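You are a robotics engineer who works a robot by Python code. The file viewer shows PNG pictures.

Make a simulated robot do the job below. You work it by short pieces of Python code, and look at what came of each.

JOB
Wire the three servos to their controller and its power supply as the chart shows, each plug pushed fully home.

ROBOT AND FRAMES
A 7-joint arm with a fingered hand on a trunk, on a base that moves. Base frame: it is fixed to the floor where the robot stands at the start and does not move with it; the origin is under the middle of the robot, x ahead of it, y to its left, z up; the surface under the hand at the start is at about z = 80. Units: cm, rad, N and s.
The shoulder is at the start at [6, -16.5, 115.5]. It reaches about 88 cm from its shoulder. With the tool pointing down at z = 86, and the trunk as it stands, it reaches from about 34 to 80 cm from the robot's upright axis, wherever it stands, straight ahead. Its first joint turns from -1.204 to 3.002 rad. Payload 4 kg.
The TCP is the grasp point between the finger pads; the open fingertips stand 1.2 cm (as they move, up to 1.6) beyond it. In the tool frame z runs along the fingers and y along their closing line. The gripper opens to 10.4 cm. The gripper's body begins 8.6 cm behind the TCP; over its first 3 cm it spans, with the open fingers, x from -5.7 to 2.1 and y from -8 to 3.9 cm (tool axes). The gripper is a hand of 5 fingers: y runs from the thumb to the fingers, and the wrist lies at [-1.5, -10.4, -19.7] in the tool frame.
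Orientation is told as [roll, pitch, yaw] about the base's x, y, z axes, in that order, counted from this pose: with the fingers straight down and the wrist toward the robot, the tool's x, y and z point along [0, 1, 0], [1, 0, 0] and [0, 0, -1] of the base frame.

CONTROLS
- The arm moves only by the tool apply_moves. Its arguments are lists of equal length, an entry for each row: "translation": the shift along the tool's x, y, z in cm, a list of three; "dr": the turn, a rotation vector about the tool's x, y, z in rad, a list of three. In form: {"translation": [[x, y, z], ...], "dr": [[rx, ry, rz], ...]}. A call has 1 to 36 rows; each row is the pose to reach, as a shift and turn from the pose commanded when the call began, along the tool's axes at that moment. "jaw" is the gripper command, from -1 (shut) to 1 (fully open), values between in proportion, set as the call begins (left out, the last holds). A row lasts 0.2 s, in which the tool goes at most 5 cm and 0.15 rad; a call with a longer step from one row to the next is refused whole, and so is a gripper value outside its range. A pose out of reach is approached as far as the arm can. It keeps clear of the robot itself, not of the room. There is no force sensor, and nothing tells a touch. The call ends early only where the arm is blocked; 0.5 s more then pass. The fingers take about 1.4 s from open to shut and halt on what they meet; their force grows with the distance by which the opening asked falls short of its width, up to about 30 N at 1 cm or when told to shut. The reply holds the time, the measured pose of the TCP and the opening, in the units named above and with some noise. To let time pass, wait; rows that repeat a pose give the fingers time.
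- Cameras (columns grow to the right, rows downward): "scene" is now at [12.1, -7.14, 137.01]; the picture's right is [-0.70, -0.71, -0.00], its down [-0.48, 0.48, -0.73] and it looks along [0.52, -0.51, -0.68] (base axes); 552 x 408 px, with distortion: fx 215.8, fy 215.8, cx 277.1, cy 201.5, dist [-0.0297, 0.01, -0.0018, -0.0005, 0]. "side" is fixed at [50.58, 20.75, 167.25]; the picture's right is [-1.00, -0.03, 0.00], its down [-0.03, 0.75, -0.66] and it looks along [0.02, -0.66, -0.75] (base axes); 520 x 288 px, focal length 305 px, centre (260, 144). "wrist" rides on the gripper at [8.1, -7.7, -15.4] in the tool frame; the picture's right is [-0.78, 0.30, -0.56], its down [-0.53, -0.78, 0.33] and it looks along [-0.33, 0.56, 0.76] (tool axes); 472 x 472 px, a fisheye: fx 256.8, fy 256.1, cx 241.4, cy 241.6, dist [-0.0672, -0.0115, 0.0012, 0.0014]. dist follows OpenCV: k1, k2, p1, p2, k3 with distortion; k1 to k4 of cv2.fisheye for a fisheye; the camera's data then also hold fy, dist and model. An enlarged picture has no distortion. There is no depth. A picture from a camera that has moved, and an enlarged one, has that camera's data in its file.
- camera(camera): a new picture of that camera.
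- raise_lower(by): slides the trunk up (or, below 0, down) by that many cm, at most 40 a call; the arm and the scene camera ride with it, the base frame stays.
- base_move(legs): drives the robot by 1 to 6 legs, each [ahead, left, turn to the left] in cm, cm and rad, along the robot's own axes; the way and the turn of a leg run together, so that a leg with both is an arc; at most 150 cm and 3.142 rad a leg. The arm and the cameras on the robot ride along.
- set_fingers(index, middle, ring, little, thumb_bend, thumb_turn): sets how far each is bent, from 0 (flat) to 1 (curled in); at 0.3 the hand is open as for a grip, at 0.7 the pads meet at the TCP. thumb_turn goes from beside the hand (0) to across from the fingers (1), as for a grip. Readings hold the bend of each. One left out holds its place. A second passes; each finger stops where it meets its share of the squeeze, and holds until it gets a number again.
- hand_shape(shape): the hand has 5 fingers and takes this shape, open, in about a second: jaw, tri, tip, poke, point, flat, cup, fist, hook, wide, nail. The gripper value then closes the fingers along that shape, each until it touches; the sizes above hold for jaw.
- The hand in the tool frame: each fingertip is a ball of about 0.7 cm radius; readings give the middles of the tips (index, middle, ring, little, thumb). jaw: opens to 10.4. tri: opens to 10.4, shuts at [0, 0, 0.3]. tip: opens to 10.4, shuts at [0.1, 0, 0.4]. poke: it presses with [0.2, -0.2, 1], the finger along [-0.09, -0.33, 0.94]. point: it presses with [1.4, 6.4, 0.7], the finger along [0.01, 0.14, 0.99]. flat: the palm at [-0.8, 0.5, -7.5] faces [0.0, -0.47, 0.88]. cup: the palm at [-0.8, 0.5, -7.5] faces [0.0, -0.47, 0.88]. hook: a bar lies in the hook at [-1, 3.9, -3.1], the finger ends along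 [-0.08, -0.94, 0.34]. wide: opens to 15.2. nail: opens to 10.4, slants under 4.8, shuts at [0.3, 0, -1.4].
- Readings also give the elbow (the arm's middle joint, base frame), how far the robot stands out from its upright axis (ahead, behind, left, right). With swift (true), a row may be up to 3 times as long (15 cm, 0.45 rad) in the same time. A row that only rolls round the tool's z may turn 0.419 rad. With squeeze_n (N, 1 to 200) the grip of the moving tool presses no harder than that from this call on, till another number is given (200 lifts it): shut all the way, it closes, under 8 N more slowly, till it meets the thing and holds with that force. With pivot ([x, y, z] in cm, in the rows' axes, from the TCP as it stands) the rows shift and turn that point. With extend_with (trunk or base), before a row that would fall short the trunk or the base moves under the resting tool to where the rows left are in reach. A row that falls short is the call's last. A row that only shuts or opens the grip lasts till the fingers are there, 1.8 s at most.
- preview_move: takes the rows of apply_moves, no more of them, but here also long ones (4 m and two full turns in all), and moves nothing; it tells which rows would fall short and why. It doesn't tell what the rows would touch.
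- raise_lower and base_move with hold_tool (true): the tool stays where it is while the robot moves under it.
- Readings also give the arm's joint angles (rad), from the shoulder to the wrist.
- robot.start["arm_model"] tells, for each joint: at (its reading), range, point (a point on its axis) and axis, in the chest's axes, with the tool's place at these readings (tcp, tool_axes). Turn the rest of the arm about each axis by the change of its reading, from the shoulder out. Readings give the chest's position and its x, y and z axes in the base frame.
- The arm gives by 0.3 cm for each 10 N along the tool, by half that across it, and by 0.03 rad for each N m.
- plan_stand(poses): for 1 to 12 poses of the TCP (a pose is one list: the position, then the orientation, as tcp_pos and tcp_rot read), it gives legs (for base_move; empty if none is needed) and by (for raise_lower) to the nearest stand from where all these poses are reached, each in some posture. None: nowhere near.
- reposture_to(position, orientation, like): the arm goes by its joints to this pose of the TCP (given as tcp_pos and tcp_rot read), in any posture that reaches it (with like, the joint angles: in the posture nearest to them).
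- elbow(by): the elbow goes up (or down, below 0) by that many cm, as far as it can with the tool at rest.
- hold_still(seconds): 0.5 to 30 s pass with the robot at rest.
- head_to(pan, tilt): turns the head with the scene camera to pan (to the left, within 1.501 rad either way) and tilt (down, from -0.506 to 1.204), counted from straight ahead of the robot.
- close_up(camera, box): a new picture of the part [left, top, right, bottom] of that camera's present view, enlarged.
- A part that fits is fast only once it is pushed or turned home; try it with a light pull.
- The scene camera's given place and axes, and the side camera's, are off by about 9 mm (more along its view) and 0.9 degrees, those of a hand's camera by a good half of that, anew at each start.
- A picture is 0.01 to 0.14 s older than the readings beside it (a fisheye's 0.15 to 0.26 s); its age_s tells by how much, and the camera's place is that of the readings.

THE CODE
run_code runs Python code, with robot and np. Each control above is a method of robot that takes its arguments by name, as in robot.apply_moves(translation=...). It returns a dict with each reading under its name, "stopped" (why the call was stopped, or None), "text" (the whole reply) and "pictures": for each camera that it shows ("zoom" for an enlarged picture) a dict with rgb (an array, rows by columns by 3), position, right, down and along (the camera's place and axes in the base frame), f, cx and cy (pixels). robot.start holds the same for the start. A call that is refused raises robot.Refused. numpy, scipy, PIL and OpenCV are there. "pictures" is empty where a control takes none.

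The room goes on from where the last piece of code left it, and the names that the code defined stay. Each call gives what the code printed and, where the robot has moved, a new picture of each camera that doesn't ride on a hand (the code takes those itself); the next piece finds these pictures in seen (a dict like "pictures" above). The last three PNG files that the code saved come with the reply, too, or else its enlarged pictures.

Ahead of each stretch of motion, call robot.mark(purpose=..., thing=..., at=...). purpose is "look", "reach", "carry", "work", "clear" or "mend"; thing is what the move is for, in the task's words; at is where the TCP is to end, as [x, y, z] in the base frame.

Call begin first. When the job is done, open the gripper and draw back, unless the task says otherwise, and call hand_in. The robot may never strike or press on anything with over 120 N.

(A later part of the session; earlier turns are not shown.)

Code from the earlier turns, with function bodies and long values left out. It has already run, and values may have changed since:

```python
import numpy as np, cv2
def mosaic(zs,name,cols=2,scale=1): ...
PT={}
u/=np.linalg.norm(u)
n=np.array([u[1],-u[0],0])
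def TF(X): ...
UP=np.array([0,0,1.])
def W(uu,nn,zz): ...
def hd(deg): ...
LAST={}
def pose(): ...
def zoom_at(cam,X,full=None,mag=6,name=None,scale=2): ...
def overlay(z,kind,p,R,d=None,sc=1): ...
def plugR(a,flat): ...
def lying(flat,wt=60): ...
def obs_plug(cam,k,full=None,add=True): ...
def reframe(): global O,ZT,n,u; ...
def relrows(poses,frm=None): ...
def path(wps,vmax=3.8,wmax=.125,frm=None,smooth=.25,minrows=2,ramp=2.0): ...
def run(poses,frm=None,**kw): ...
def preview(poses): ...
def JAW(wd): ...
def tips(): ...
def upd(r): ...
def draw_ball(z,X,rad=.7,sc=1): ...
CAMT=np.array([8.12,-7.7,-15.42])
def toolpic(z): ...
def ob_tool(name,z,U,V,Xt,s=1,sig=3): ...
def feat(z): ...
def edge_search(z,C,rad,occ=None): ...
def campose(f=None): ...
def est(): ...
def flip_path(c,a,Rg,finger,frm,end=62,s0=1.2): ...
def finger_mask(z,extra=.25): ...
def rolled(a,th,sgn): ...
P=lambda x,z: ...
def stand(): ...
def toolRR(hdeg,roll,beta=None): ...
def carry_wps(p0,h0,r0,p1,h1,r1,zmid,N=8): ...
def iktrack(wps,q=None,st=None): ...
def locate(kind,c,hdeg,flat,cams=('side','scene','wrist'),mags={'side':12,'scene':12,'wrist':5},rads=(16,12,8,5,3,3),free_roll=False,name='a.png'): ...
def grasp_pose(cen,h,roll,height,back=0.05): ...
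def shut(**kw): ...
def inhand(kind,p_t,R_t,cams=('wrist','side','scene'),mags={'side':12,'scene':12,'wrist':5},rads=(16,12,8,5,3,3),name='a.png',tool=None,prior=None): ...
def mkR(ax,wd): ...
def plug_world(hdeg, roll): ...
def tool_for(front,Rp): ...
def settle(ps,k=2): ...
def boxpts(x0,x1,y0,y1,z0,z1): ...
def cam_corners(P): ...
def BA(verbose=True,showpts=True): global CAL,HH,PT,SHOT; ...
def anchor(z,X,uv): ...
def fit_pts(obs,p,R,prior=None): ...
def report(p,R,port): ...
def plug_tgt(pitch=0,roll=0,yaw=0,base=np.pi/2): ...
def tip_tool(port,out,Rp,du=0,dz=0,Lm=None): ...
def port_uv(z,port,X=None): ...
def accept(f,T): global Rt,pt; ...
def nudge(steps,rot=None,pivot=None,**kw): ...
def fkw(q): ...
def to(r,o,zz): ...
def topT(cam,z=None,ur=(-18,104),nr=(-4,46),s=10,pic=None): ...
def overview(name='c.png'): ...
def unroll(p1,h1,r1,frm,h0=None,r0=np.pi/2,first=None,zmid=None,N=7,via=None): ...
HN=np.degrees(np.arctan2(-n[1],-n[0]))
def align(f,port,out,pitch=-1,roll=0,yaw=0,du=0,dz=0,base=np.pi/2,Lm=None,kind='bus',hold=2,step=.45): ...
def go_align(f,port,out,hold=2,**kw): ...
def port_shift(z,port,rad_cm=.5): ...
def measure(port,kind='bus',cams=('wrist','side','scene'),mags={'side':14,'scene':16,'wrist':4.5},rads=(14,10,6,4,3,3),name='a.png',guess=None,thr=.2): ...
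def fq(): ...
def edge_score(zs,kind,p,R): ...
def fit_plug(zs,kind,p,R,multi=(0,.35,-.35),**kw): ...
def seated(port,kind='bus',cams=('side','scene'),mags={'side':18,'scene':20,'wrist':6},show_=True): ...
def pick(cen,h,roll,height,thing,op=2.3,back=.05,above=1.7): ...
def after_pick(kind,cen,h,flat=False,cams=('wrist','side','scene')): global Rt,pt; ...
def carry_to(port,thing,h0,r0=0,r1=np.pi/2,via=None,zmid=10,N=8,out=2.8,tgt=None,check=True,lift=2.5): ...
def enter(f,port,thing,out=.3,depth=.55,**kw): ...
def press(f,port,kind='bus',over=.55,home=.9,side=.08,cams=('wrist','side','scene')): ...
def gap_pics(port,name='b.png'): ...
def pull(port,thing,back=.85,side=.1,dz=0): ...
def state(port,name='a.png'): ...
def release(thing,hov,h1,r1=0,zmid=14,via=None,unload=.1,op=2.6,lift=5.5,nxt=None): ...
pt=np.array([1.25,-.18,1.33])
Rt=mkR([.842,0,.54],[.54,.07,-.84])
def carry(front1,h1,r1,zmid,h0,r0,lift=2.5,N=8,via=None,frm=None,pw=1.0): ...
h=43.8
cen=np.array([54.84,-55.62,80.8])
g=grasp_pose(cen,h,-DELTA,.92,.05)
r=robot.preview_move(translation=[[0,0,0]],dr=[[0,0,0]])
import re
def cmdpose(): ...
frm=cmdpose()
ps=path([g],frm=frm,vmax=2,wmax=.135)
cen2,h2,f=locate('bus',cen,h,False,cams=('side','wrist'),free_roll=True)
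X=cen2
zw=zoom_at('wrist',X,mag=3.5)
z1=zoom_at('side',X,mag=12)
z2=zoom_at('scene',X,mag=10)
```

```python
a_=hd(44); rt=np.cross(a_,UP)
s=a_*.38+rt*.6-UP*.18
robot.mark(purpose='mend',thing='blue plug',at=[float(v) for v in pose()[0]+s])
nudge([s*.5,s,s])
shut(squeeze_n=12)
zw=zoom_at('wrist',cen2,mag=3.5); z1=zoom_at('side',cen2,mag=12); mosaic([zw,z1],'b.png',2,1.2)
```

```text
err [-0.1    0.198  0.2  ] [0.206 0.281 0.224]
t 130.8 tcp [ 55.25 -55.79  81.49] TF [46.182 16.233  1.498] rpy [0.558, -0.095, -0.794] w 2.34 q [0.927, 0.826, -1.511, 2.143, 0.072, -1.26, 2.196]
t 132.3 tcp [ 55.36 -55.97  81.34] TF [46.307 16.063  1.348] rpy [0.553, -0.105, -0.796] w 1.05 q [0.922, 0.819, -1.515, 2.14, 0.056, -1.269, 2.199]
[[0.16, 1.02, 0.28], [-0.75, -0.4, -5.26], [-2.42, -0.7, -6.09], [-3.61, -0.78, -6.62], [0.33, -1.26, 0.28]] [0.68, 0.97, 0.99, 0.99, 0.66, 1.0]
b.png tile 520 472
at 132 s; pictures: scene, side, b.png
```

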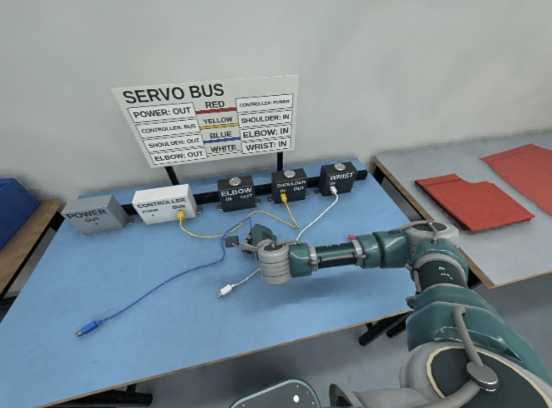

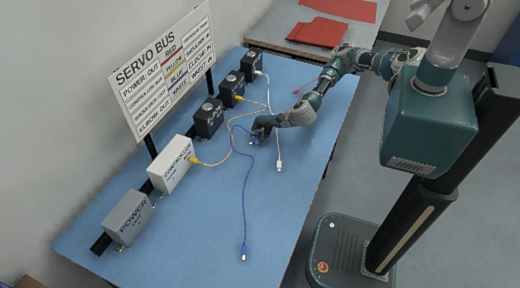

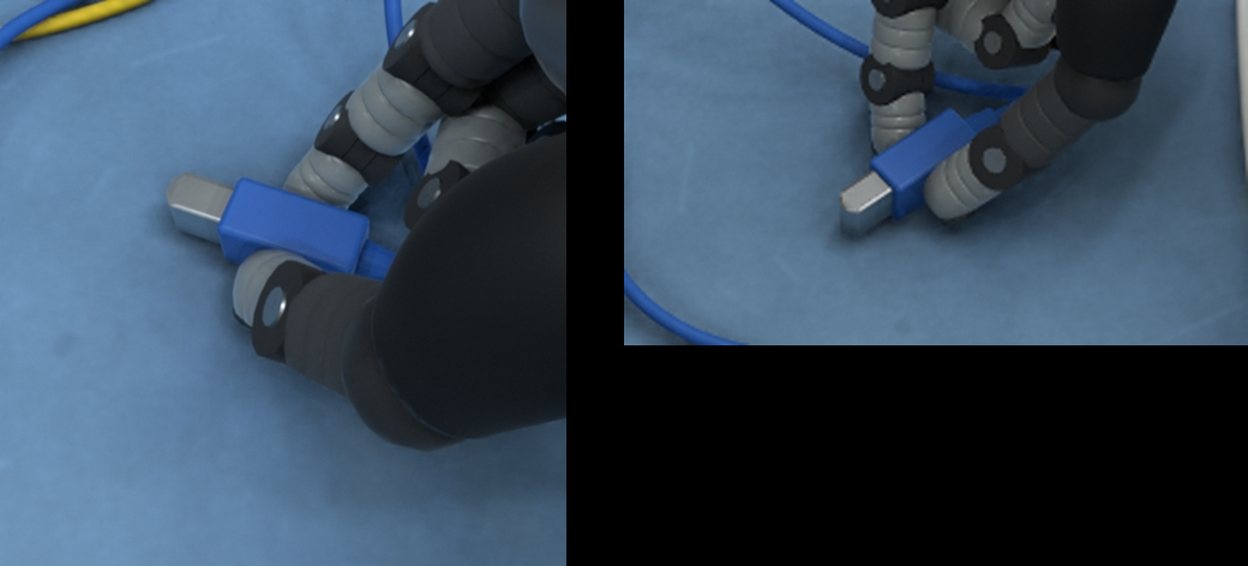

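```python
cenb=(tips()[0]+tips()[4])/2; cenb[2]=ZT+.82
f=after_pick('bus',cenb,44,cams=('wrist','side'))
print(pt,Rt, 'plug heading',np.degrees(np.arctan2(f['R'][1,0],f['R'][0,0])))
frm=cmdpose(); print(frm[0]-pose()[0])
tgt=plug_tgt(-1,.5)
wps=carry(PT['el_in']+n*6.5+UP*1.8,HN,np.pi/2,ZT+9,44,0,frm=frm,N=8,lift=2.5)+[tool_for(PT['el_in']+n*2.8+UP*.3,tgt)]
for p_,R_ in wps: print(np.round(TF(p_+R_@pt),1),'cam',np.round(TF(p_+R_@CAMT),1),'wrist',np.round(TF(p_+R_@np.array([-1.5,-10.4,-19.7])),1))
print(robot.preview_move(**relrows(wps,frm))['text'])
```

```text
('wrist', 'side') front [ 56.613 -54.805  80.817] TF [44.754 15.345  0.825] in tool [1.199 0.051 1.369] axis [0.846 0.004 0.533] wide [ 0.533 -0.028 -0.846] rms 0.73 99 sd [0.014 0.008 0.024] [0.504 0.565 0.374]
   heading 44.2 pitch -0.5 roll 82.4
a.png tile 520 472
tips in plug [[-1.427  0.329  1.045]
 [-1.29   0.484 -1.232]]
[1.199 0.051 1.369] [[ 0.846  0.533  0.012]
 [ 0.004 -0.028  1.   ]
 [ 0.533 -0.846 -0.026]] plug heading 44.17480580392415
[-0.064  0.005 -0.365]
[44.8 15.3  3. ] cam [43.7 25.3 20. ] wrist [52.2 31.8 18.3]
[44.5 14.2  5. ] cam [44.3 20.9 23.6] wrist [51.7 28.8 22.3]
[44.3 13.1  6.9] cam [45.9 16.7 26.2] wrist [52.  25.7 25.4]
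[44.  12.   8.2] cam [48.4 13.1 27.5] wrist [53.  22.9 27.2]
[43.8 10.9  9. ] cam [51.4 10.4 27.2] wrist [54.6 20.8 27.6]
[43.6  9.8  9.1] cam [54.5  8.7 25.5] wrist [56.4 19.4 26.5]
[43.3  8.7  8.6] cam [57.4  8.1 22.4] wrist [58.1 18.8 24.1]
[43.1  7.6  7.6] cam [59.6  8.5 18.3] wrist [59.2 19.1 20.5]
[42.8  6.5  6.4] cam [60.9  9.6 13.6] wrist [59.5 20.1 16.3]
[42.8  2.8  4.9] cam [60.9  5.8 12.3] wrist [59.4 16.2 15.2]
every row is in reach
fingertips at the last pose, as now bent (base frame): [[67.5, -57.5, 83.9], [62.4, -60.1, 85.3], [60.8, -59.2, 85.6], [59.7, -58.6, 85.8], [67.6, -57.8, 86.2]]
at 132 s; pictures: scene, side, a.png
```

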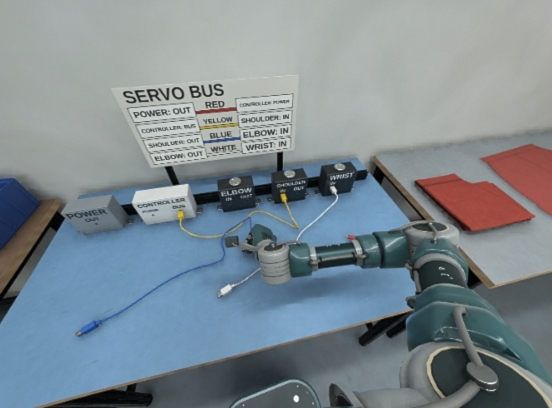

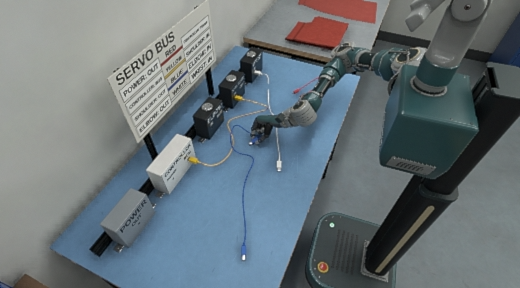

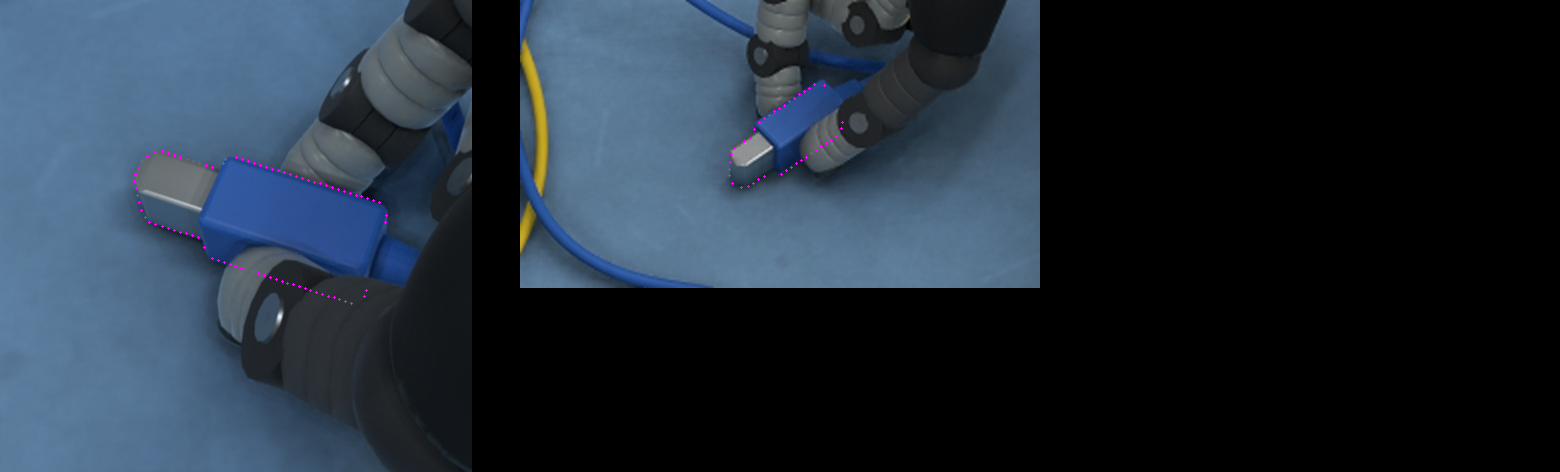

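```python
ps=path(wps,frm=frm,vmax=3.4,wmax=.13); print(len(ps))
robot.mark(purpose='carry',thing='blue plug to ELBOW IN',at=[float(v) for v in wps[-1][0]])
run(settle(ps),frm=frm); print(LAST['fingertips'],'elbow',TF(LAST['elbow']))
f,za,T=measure('el_in')
```

```text
20
err [ 0.079 -0.067  0.249] [-0.165 -0.022 -0.262]
t 136.8 tcp [ 67.21 -57.67  85.16] TF [43.392  4.452  5.168] rpy [-1.96, 1.55, 1.797] w 0.77 q [0.66, 0.693, -0.867, 1.641, 1.225, -0.731, 2.779]
[[0.1, 1.12, 0.38], [-0.82, -0.13, -5.82], [-2.47, -0.38, -6.57], [-3.67, -0.63, -7.03], [0.04, -1.32, 0.31]] elbow [80.371 40.264 15.078]
   wrist shift cm [ 0.14  -0.006] 0.86
   side shift cm [-0.019 -0.009] 0.79
   scene shift cm [0.07  0.024] 0.76
tip vs port: right 0.02 out 1.52 up 0.87 | yaw(left+) 4.4 pitch(up+) 4.4 roll(right side up+) 3.8
  rms 0.69 170 moved in hand [ 0.02  -0.273 -0.127]
a.png tile 552 472
at 137 s; pictures: scene, side, a.png
```

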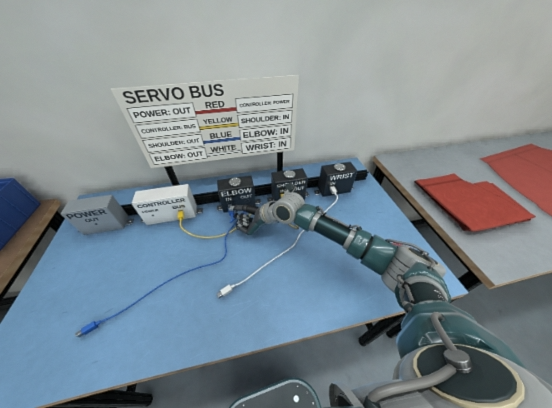

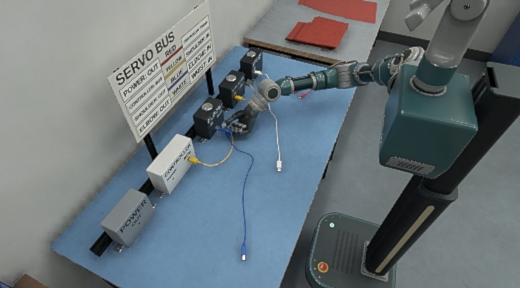

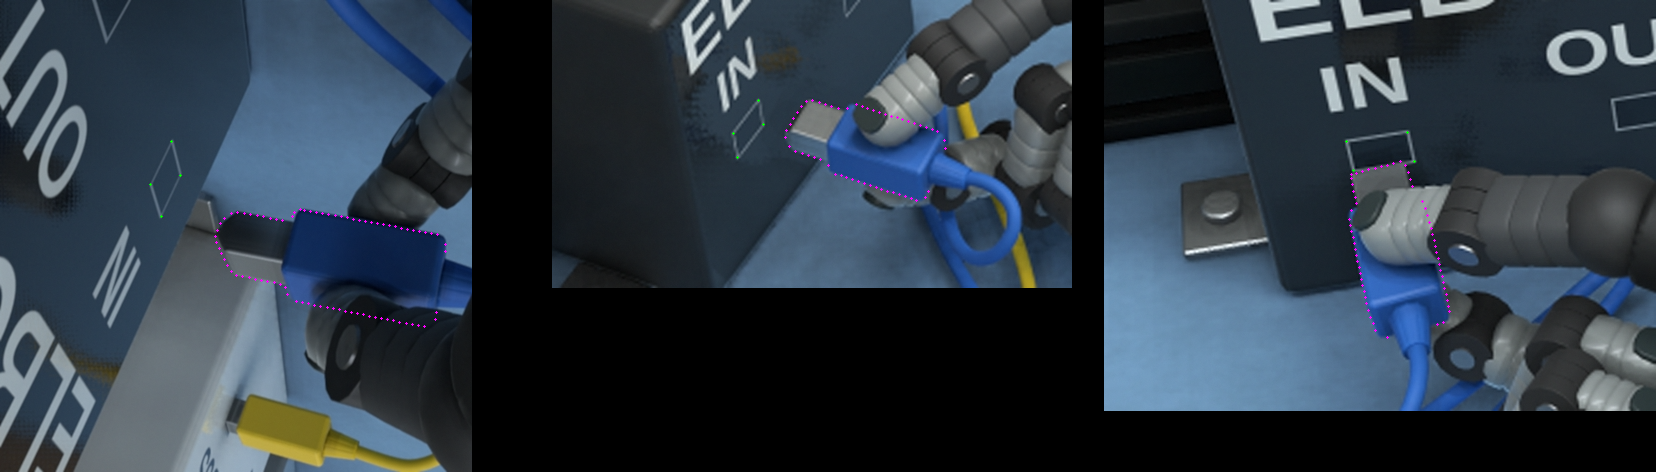

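```python
print(cmdpose()[0]-pose()[0])
X=W(47,7,2)
zw=zoom_at('wrist',X,mag=2); z1=zoom_at('side',X,mag=6); z2=zoom_at('scene',X,mag=6); mosaic([zw,z1,z2],'b.png',3,1.15)
print(Rt, pose()[1].T@f['R'])
```

```text
[-0.045  0.024 -0.225]
b.png tile 552 472
[[ 0.846  0.533  0.012]
 [ 0.004 -0.028  1.   ]
 [ 0.533 -0.846 -0.026]] [[ 0.796  0.594  0.119]
 [-0.087 -0.083  0.993]
 [ 0.6   -0.8   -0.015]]
at 137 s; pictures: scene, side, b.png
```

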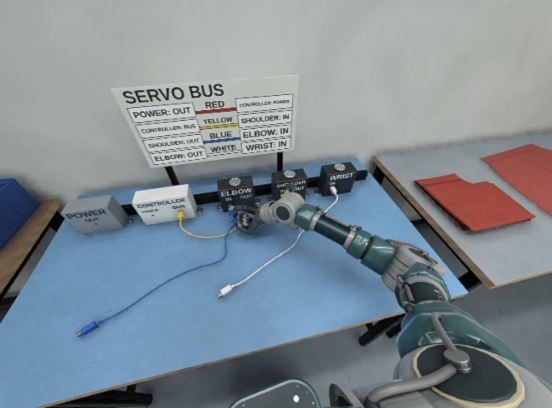

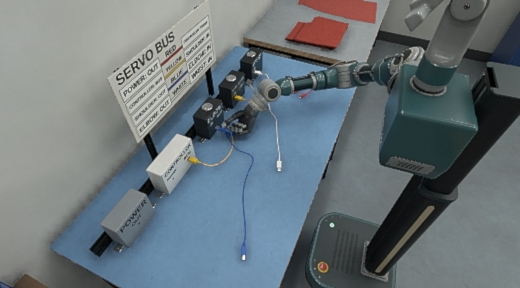

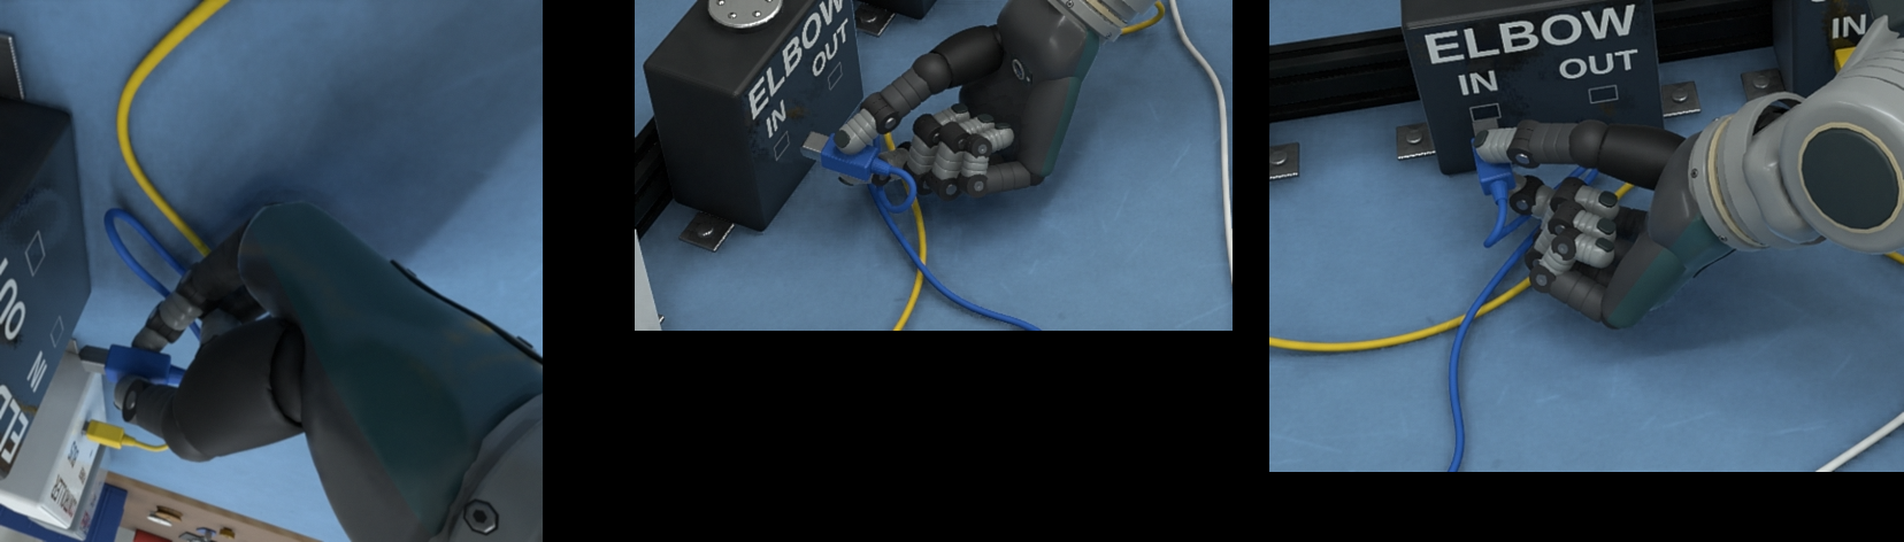

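```python
accept(f,T)
K=np.array([[.8,3.1,-4.3],[.9,3.0,-8.5],[-1,3.1,-5],[-4.3,3,-8.5],[-4.3,3,-5]])
p,R=pose(); print('now',np.round([TF(x) for x in K@R.T+p],1).tolist())
for rl in (0,1.5,3):
    p_,R_=tip_tool('el_in',0,plug_tgt(-1,rl)); print(rl,np.round([TF(x) for x in K@R_.T+p_],1).tolist())
pt0,Rt0=pt.copy(),Rt.copy(); pt=np.array([1.25,-.15,1.33]); Rt=mkR([.842,0,.54],[.54,.07,-.84])
p_,R_=tip_tool('el_in',0,plug_tgt(-1,0)); print('typ',np.round([TF(x) for x in K@R_.T+p_],1).tolist()); pt,Rt=pt0,Rt0
```

```text
now [[47.4, 6.1, 2.0], [51.0, 8.3, 2.1], [47.0, 8.0, 2.0], [48.2, 12.7, 2.2], [45.2, 10.8, 2.2]]
0 [[46.8, 5.3, 1.3], [50.2, 7.7, 1.4], [46.3, 7.1, 1.6], [47.1, 11.8, 2.1], [44.3, 9.8, 2.1]]
1.5 [[46.9, 5.3, 1.4], [50.3, 7.7, 1.6], [46.3, 7.1, 1.6], [47.2, 11.8, 2.2], [44.4, 9.8, 2.1]]
3 [[46.9, 5.3, 1.5], [50.4, 7.7, 1.8], [46.4, 7.1, 1.7], [47.3, 11.8, 2.3], [44.5, 9.8, 2.2]]
typ [[47.6, 4.8, 1.7], [51.1, 7.0, 2.1], [47.2, 6.7, 1.7], [48.3, 11.3, 2.0], [45.4, 9.4, 1.7]]
at 137 s; pictures: none, as the robot has not moved
```

```python
robot.mark(purpose='carry',thing='blue plug to ELBOW IN',at=[float(v) for v in tip_tool('el_in',.35,plug_tgt(-1,2.5))[0]])
go_align(f,'el_in',.35,pitch=-1,roll=2.5)
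print(cmdpose()[0]-pose()[0],LAST['fingertips'])
f,za,T=measure('el_in'); accept(f,T)
```

```text
correction [-0.02 -0.87] [ 3.015  4.601 -4.398]
err [ 0.01  -0.01  -0.199] [ 0.25  -0.217  0.299]
t 138.1 tcp [ 68.36 -57.88  84.36] TF [43.151  3.308  4.368] rpy [-1.343, 1.459, 2.342] w 0.79 q [0.689, 0.663, -0.885, 1.607, 1.199, -0.759, 2.918]
[-0.039  0.081 -0.009] [[0.1, 1.12, 0.38], [-0.82, -0.13, -5.82], [-2.47, -0.38, -6.57], [-3.67, -0.63, -7.03], [0.04, -1.32, 0.31]]
   wrist shift cm [0.123 0.03 ] 0.81
   side shift cm [-0.019 -0.009] 0.79
   scene shift cm [0.063 0.019] 0.73
tip vs port: right -0.04 out 0.40 up -0.10 | yaw(left+) -0.1 pitch(up+) -0.4 roll(right side up+) 2.2
  rms 0.6 165 moved in hand [-0.075  0.01   0.032]
a.png tile 552 472
at 138 s; pictures: scene, side, a.png
```

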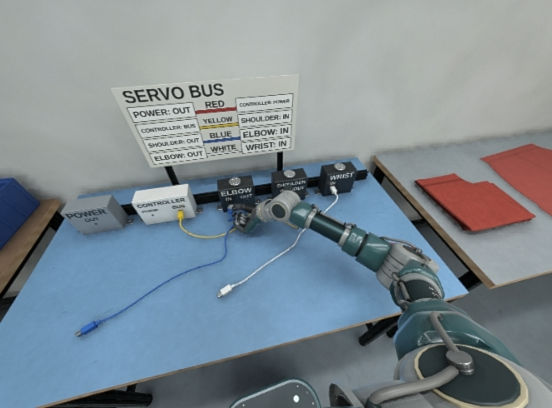

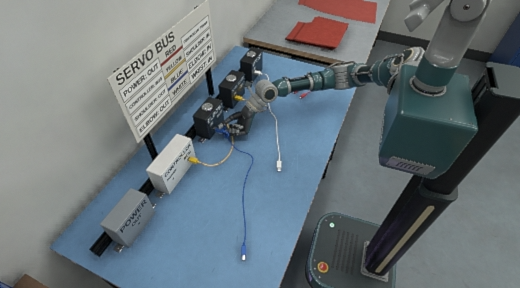

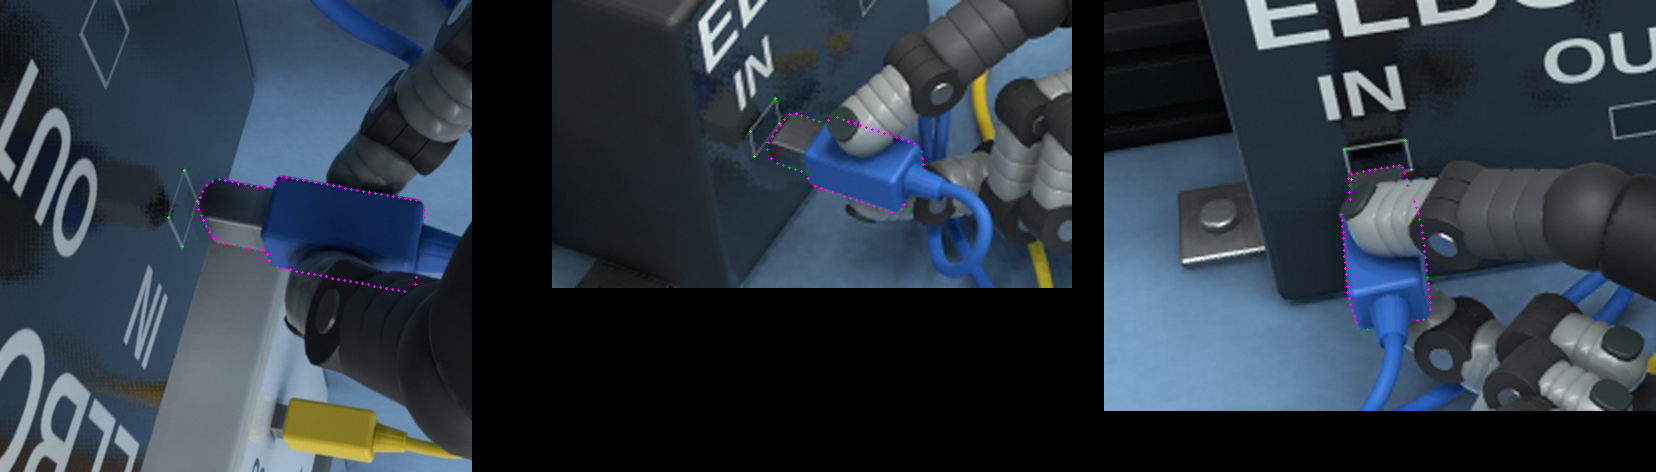

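```python
enter(f,'el_in','blue plug into ELBOW IN',out=.25,depth=.6,pitch=-1,roll=2)
shut(squeeze_n=200)
f=state('el_in')
```

```text
correction [0.04 0.1 ] [0.448 0.507 0.122]
err [-0.183  0.085 -0.029] [ 0.227  0.358 -0.113]
t 140.0 tcp [ 69.08 -58.22  84.46] TF [43.193  2.513  4.468] rpy [-1.323, 1.44, 2.362] w 0.7 q [0.71, 0.646, -0.88, 1.562, 1.243, -0.778, 2.882]
tcp n 2.51 / 2.55 chest n 66.86 scene n 52.82 tips [[0.1, 1.12, 0.38], [-0.09, -1.24, 0.34]]
t 140.7 tcp [ 69.11 -58.24  84.45] TF [43.2    2.478  4.458] rpy [-1.32, 1.44, 2.367] w 0.47 q [0.71, 0.646, -0.88, 1.562, 1.243, -0.778, 2.882]
[[0.11, 1.05, 0.44], [-0.92, -0.19, -5.81], [-2.47, -0.38, -6.57], [-3.67, -0.63, -7.03], [-0.14, -1.13, 0.16]] [0.66, 1.0, 1.0, 1.0, 0.67, 1.0]
   wrist shift cm [ 0.091 -0.095] 0.35
   side shift cm [-0.022  0.007] 0.36
   scene shift cm [0.069 0.024] 0.56
tip vs port: right 0.00 out -0.38 up 0.00 | yaw(left+) -0.6 pitch(up+) 1.1 roll(right side up+) 1.0
  rms 0.51 141 moved in hand [-0.12  -0.045 -0.045]
a.png tile 552 472
at 141 s; pictures: scene, side, a.png
```

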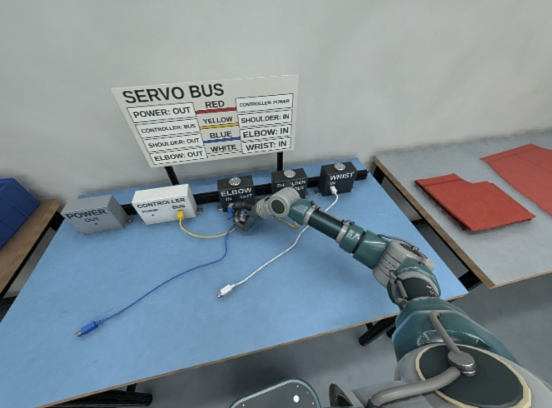

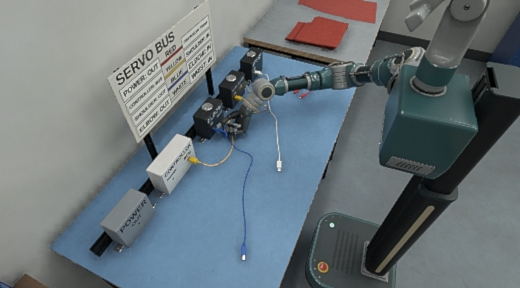

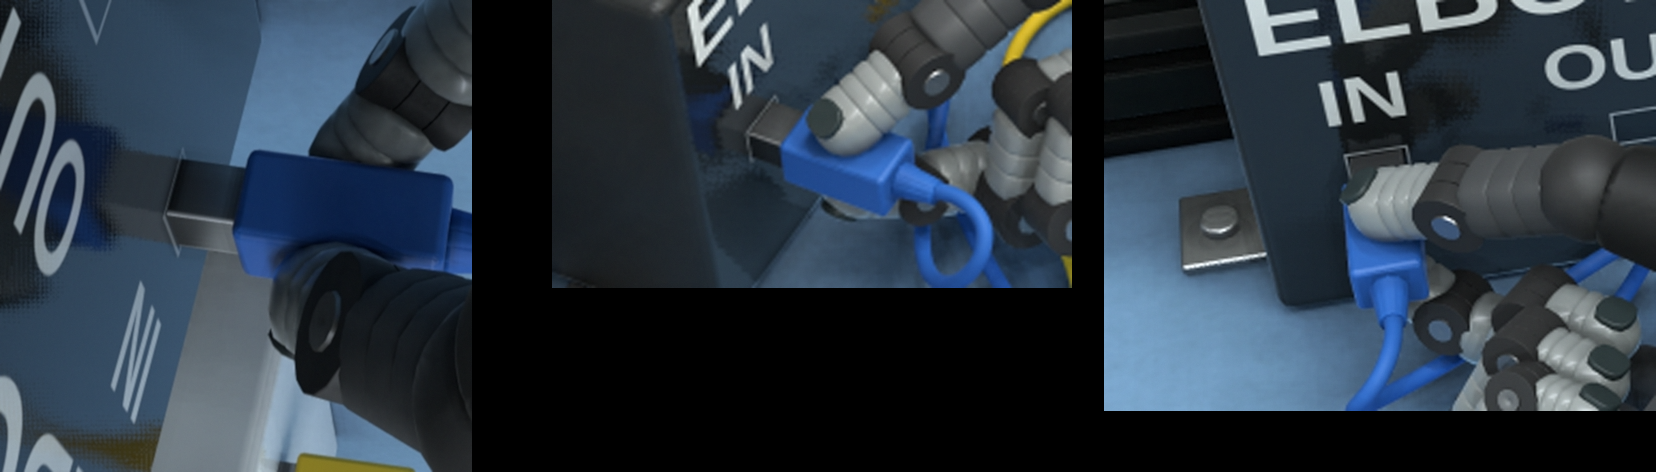

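```python
c=UP*.12
nudge([c*.5-n*.25,c-n*.5,c-n*.72,c-n*.72,c-n*.72]); print(fq())
f=state('el_in')
```

```text
err [-0.106  0.133 -0.05 ] [0.021 0.218 0.066]
t 141.9 tcp [ 69.67 -58.38  84.52] TF [43.118  1.906  4.528] rpy [-1.302, 1.437, 2.386] w 0.44 q [0.723, 0.634, -0.88, 1.536, 1.253, -0.787, 2.866]
tcp n 1.91 / 2.02 chest n 67.02 scene n 52.92 tips [[0.11, 1.05, 0.46], [-0.19, -1.02, 0.26]]
   wrist shift cm [ 0.046 -0.103] 0.3
   side shift cm [-0.026  0.002] 0.36
   scene shift cm [0.074 0.025] 0.4
tip vs port: right -0.01 out -0.76 up 0.01 | yaw(left+) -1.8 pitch(up+) 2.3 roll(right side up+) 0.7
  rms 0.62 136 moved in hand [-0.222  0.056 -0.141]
a.png tile 552 472
at 142 s; pictures: scene, side, a.png
```

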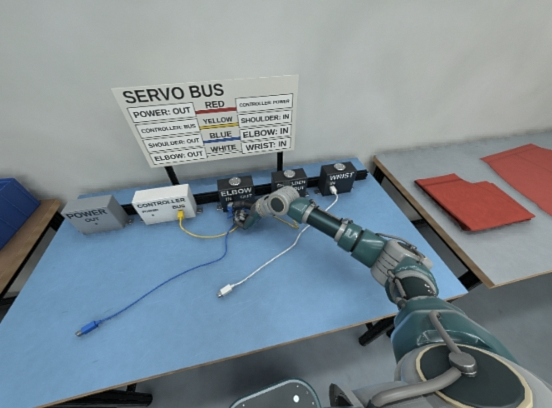

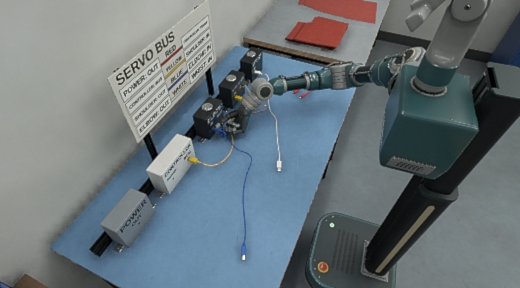

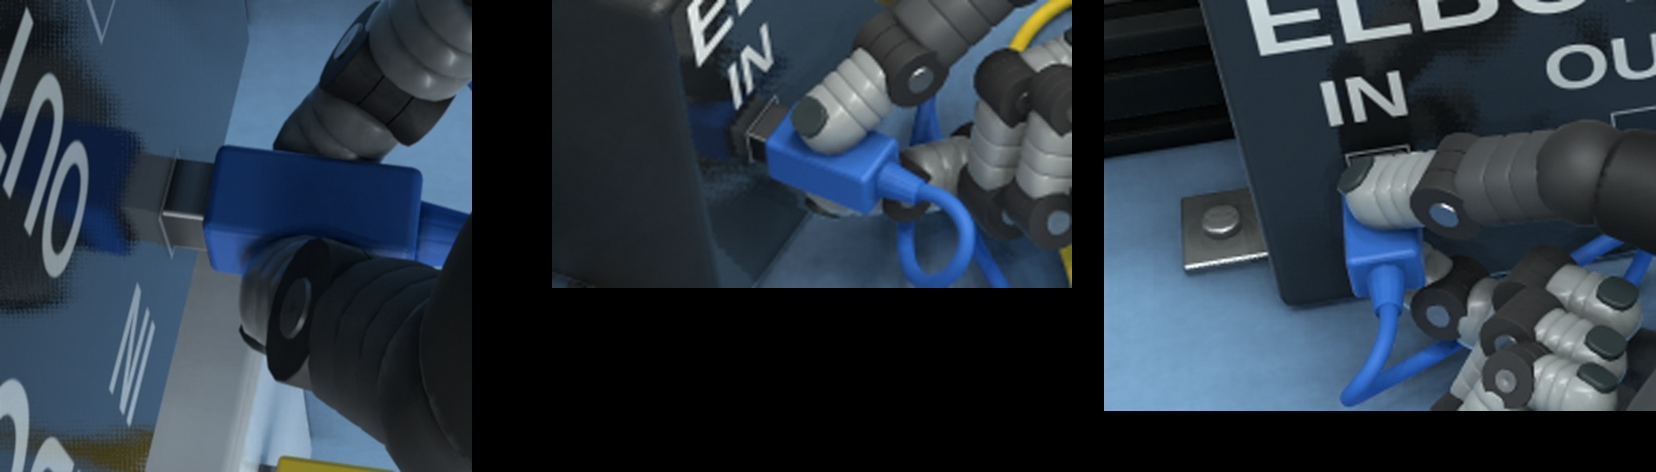

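```python
c=UP*.24+u*.16
nudge([c*.8,c-n*.15,c-n*.35,c-n*.35,c-n*.35]); print(fq())
f=state('el_in')
```

```text
err [-0.273  0.121 -0.09 ] [-0.013  0.168  0.295]
t 142.9 tcp [ 69.66 -58.54  84.67] TF [43.269  1.855  4.678] rpy [-1.286, 1.435, 2.407] w 0.45 q [0.728, 0.632, -0.876, 1.529, 1.265, -0.796, 2.855]
tcp n 1.85 / 1.89 chest n 67.05 scene n 52.95 tips [[0.09, 1.16, 0.56], [-0.2, -0.88, 0.13]]
   wrist shift cm [ 0.055 -0.039] 0.28
   side shift cm [-0.022  0.008] 0.36
   scene shift cm [0.074 0.025] 0.17
tip vs port: right -0.03 out -0.85 up -0.02 | yaw(left+) 0.2 pitch(up+) 1.6 roll(right side up+) 0.7
  rms 0.67 129 moved in hand [-0.243  0.221 -0.087]
a.png tile 552 472
at 143 s; pictures: scene, side, a.png
```

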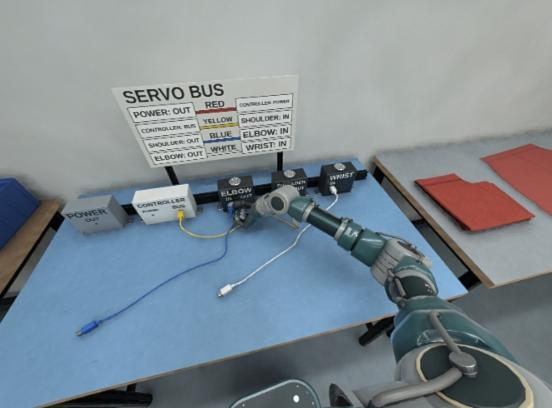

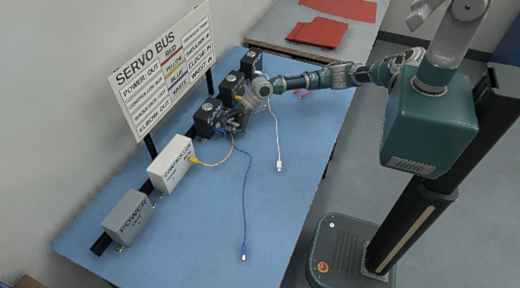

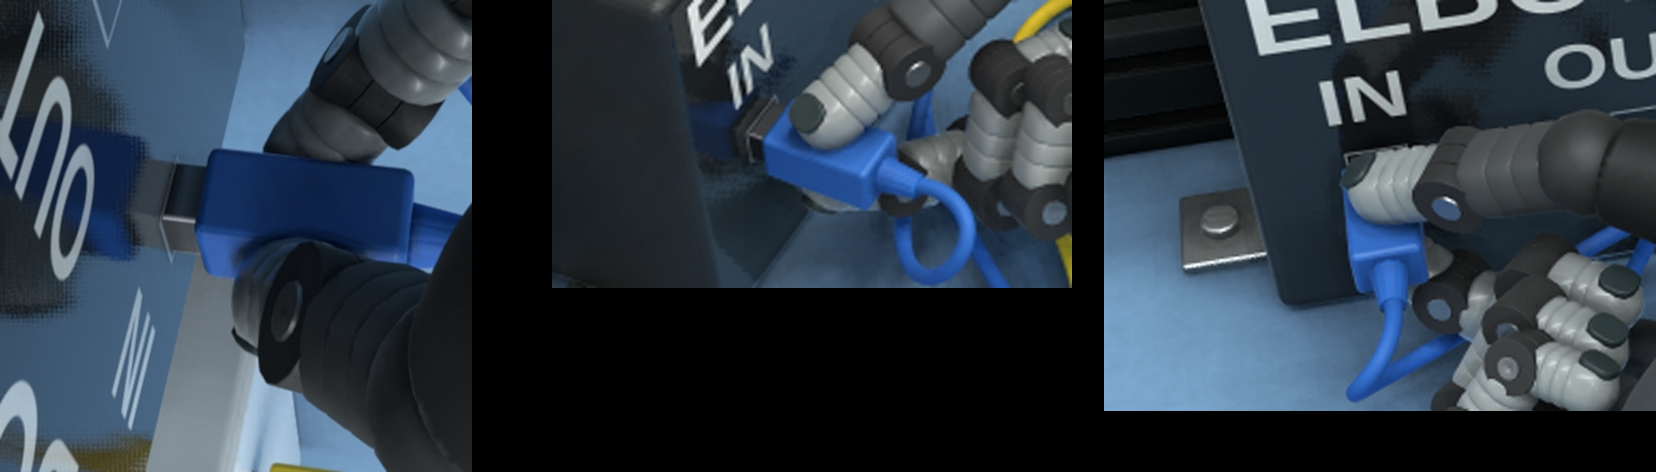

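```python
c=UP*.2
nudge([c,c-n*.1,c-n*.22,c-n*.22,c-n*.22]); print(fq())
f=state('el_in')
```

```text
err [-0.034  0.013 -0.17 ] [-0.014  0.089 -0.224]
t 144.0 tcp [ 69.83 -58.61  84.7 ] TF [43.27   1.671  4.708] rpy [-1.277, 1.434, 2.412] w 0.45 q [0.731, 0.63, -0.876, 1.524, 1.271, -0.799, 2.852]
tcp n 1.67 / 1.75 chest n 67.08 scene n 52.99 tips [[0.03, 1.26, 0.49], [-0.29, -0.84, 0.15]]
   wrist shift cm [0.012 0.05 ] 0.26
   side shift cm [-0.022 -0.002] 0.35
   scene shift cm [0.074 0.025] 0.17
tip vs port: right -0.03 out -0.93 up -0.02 | yaw(left+) 0.1 pitch(up+) 2.0 roll(right side up+) 0.2
  rms 0.67 119 moved in hand [-0.301  0.336 -0.115]
a.png tile 552 472
at 144 s; pictures: scene, side, a.png
```

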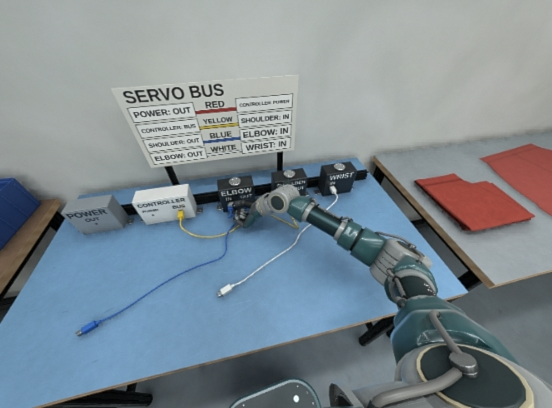

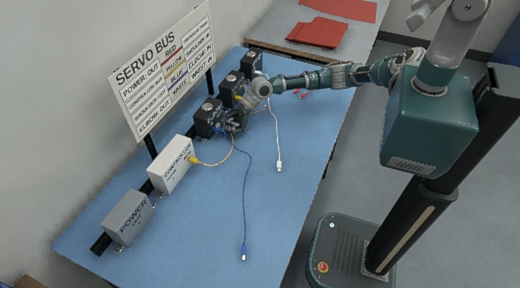

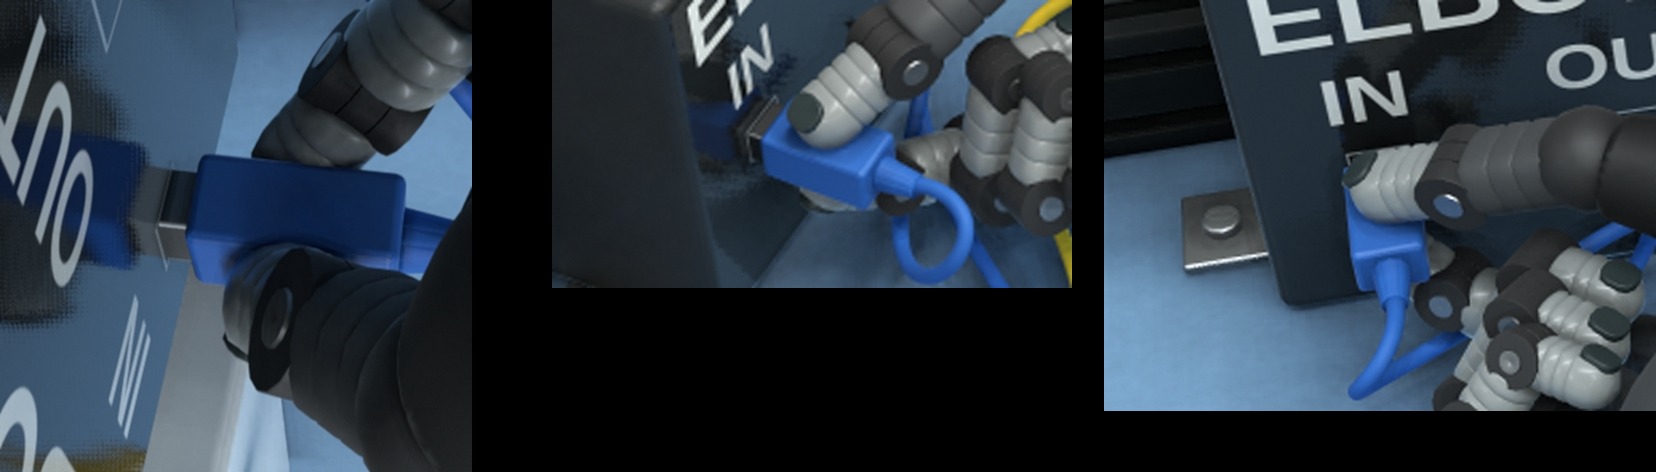

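```python
c=UP*.32
nudge([c*.5,c,c-n*.05,c-n*.05,c-n*.05]); print(fq())
f=state('el_in')
```

```text
err [ 0.114 -0.021 -0.18 ] [-0.07   0.062  0.006]
t 145.1 tcp [ 69.99 -58.65  84.84] TF [43.246  1.508  4.848] rpy [-1.265, 1.434, 2.424] w 0.45 q [0.737, 0.63, -0.874, 1.524, 1.271, -0.806, 2.855]
tcp n 1.51 / 1.53 chest n 67.02 scene n 52.84 tips [[0.0, 1.36, 0.47], [-0.2, -0.68, 0.21]]
   wrist shift cm [0. 0.] 0.12
   side shift cm [-0.022 -0.002] 0.06
   scene shift cm [0.074 0.025] 0.09
tip vs port: right -0.05 out -1.19 up -0.08 | yaw(left+) 1.3 pitch(up+) -0.2 roll(right side up+) -2.1
  rms 0.82 119 moved in hand [-0.244  0.461 -0.063]
a.png tile 552 472
at 145 s; pictures: scene, side, a.png
```

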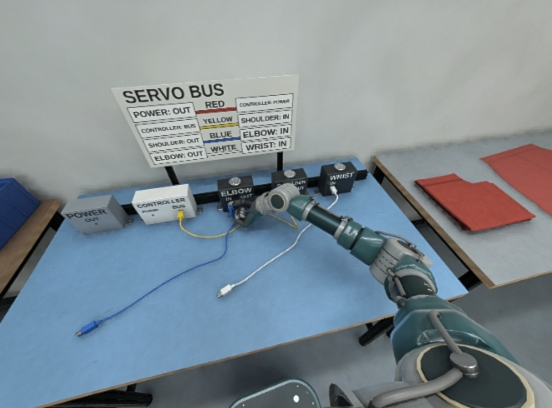

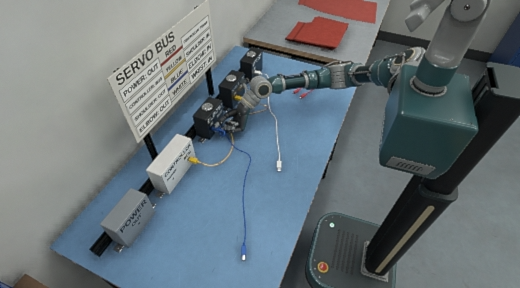

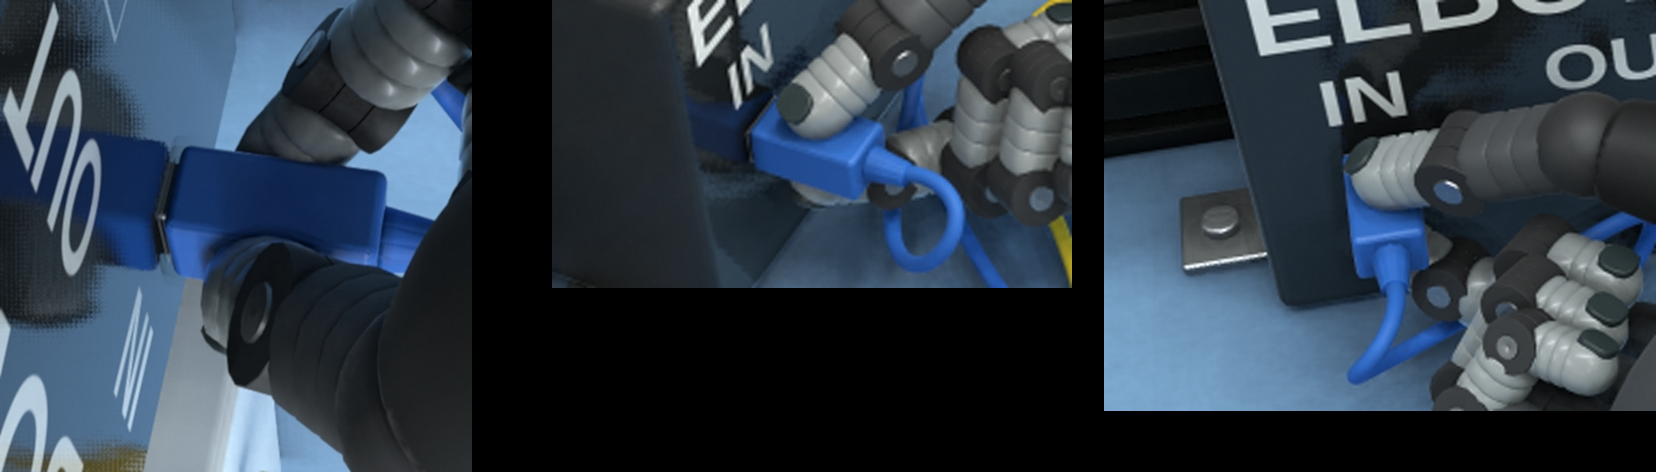

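```python
c=-u*.06
nudge([c-n*.18,c-n*.35,c-n*.35,c-n*.35]); print(fq())
zs=gap_pics('el_in','a.png')
```

```text
err [-0.187  0.057  0.14 ] [0.    0.    0.115]
t 146.0 tcp [ 70.15 -58.67  84.98] TF [43.204  1.352  4.988] rpy [-1.265, 1.434, 2.426] w 0.49 q [0.74, 0.625, -0.874, 1.511, 1.274, -0.808, 2.848]
tcp n 1.35 / 1.35 chest n 66.97 scene n 52.95 tips [[0.0, 1.36, 0.47], [-0.18, -0.53, 0.06]]
a.png tile 552 472
at 146 s; pictures: scene, side, a.png
```

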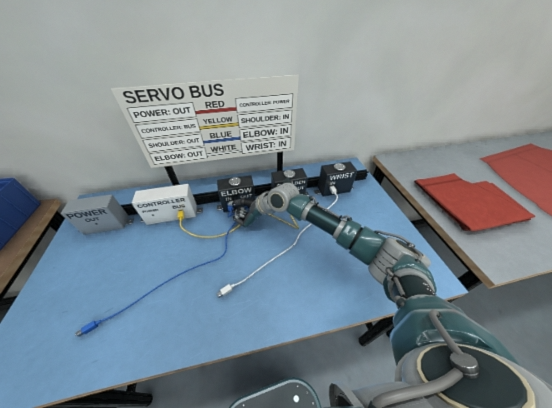

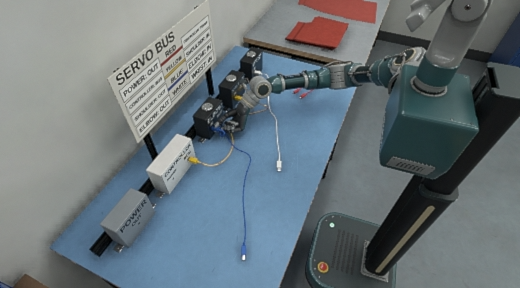

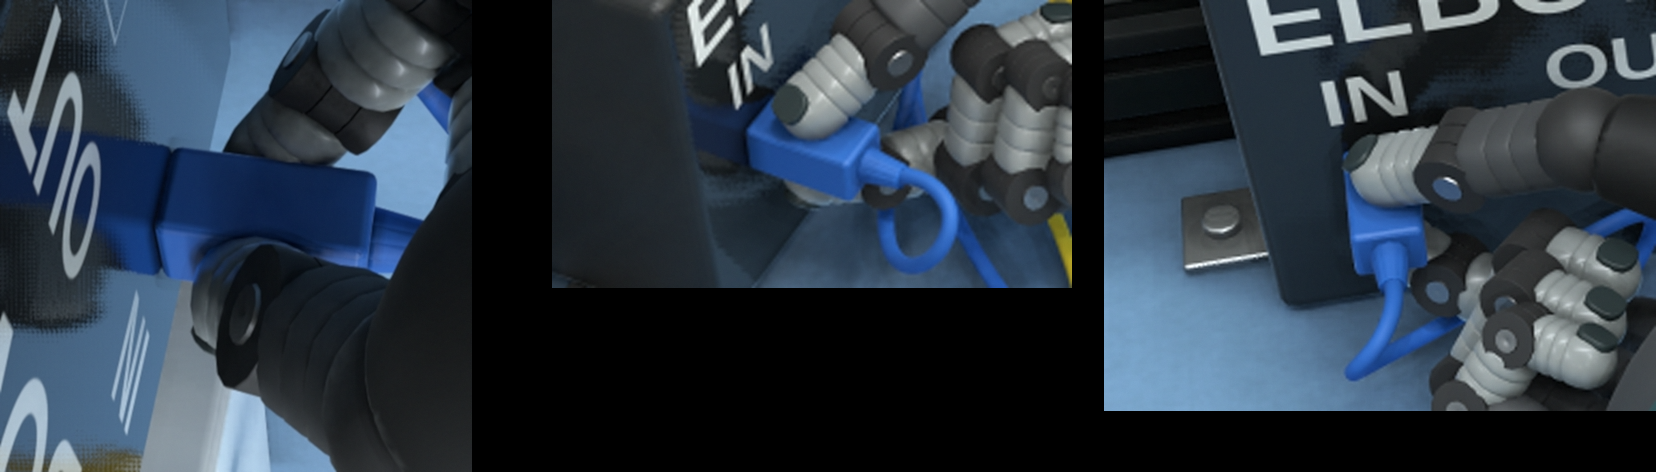

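```python
pull('el_in','blue plug in ELBOW IN',back=.85,side=0,dz=-.5)
print(cmdpose()[0]-pose()[0],(cmdpose()[0]-pose()[0])@n)
```

```text
err [ 0.547 -0.142  0.25 ] [ 0.102 -0.403 -0.195]
t 147.5 tcp [ 69.91 -58.49  84.73] TF [43.128  1.642  4.738] rpy [-1.31, 1.438, 2.378] w 0.42 q [0.724, 0.632, -0.873, 1.534, 1.257, -0.792, 2.862]
tcp n 1.64 / 1.73 chest n 66.99 scene n 52.78 tips [[0.64, 1.27, 0.49], [0.13, -0.89, 0.15]]
b.png tile 552 472
[ 0.026 -0.201  0.113] -0.10035850370732244
at 147 s; pictures: scene, side, b.png
```

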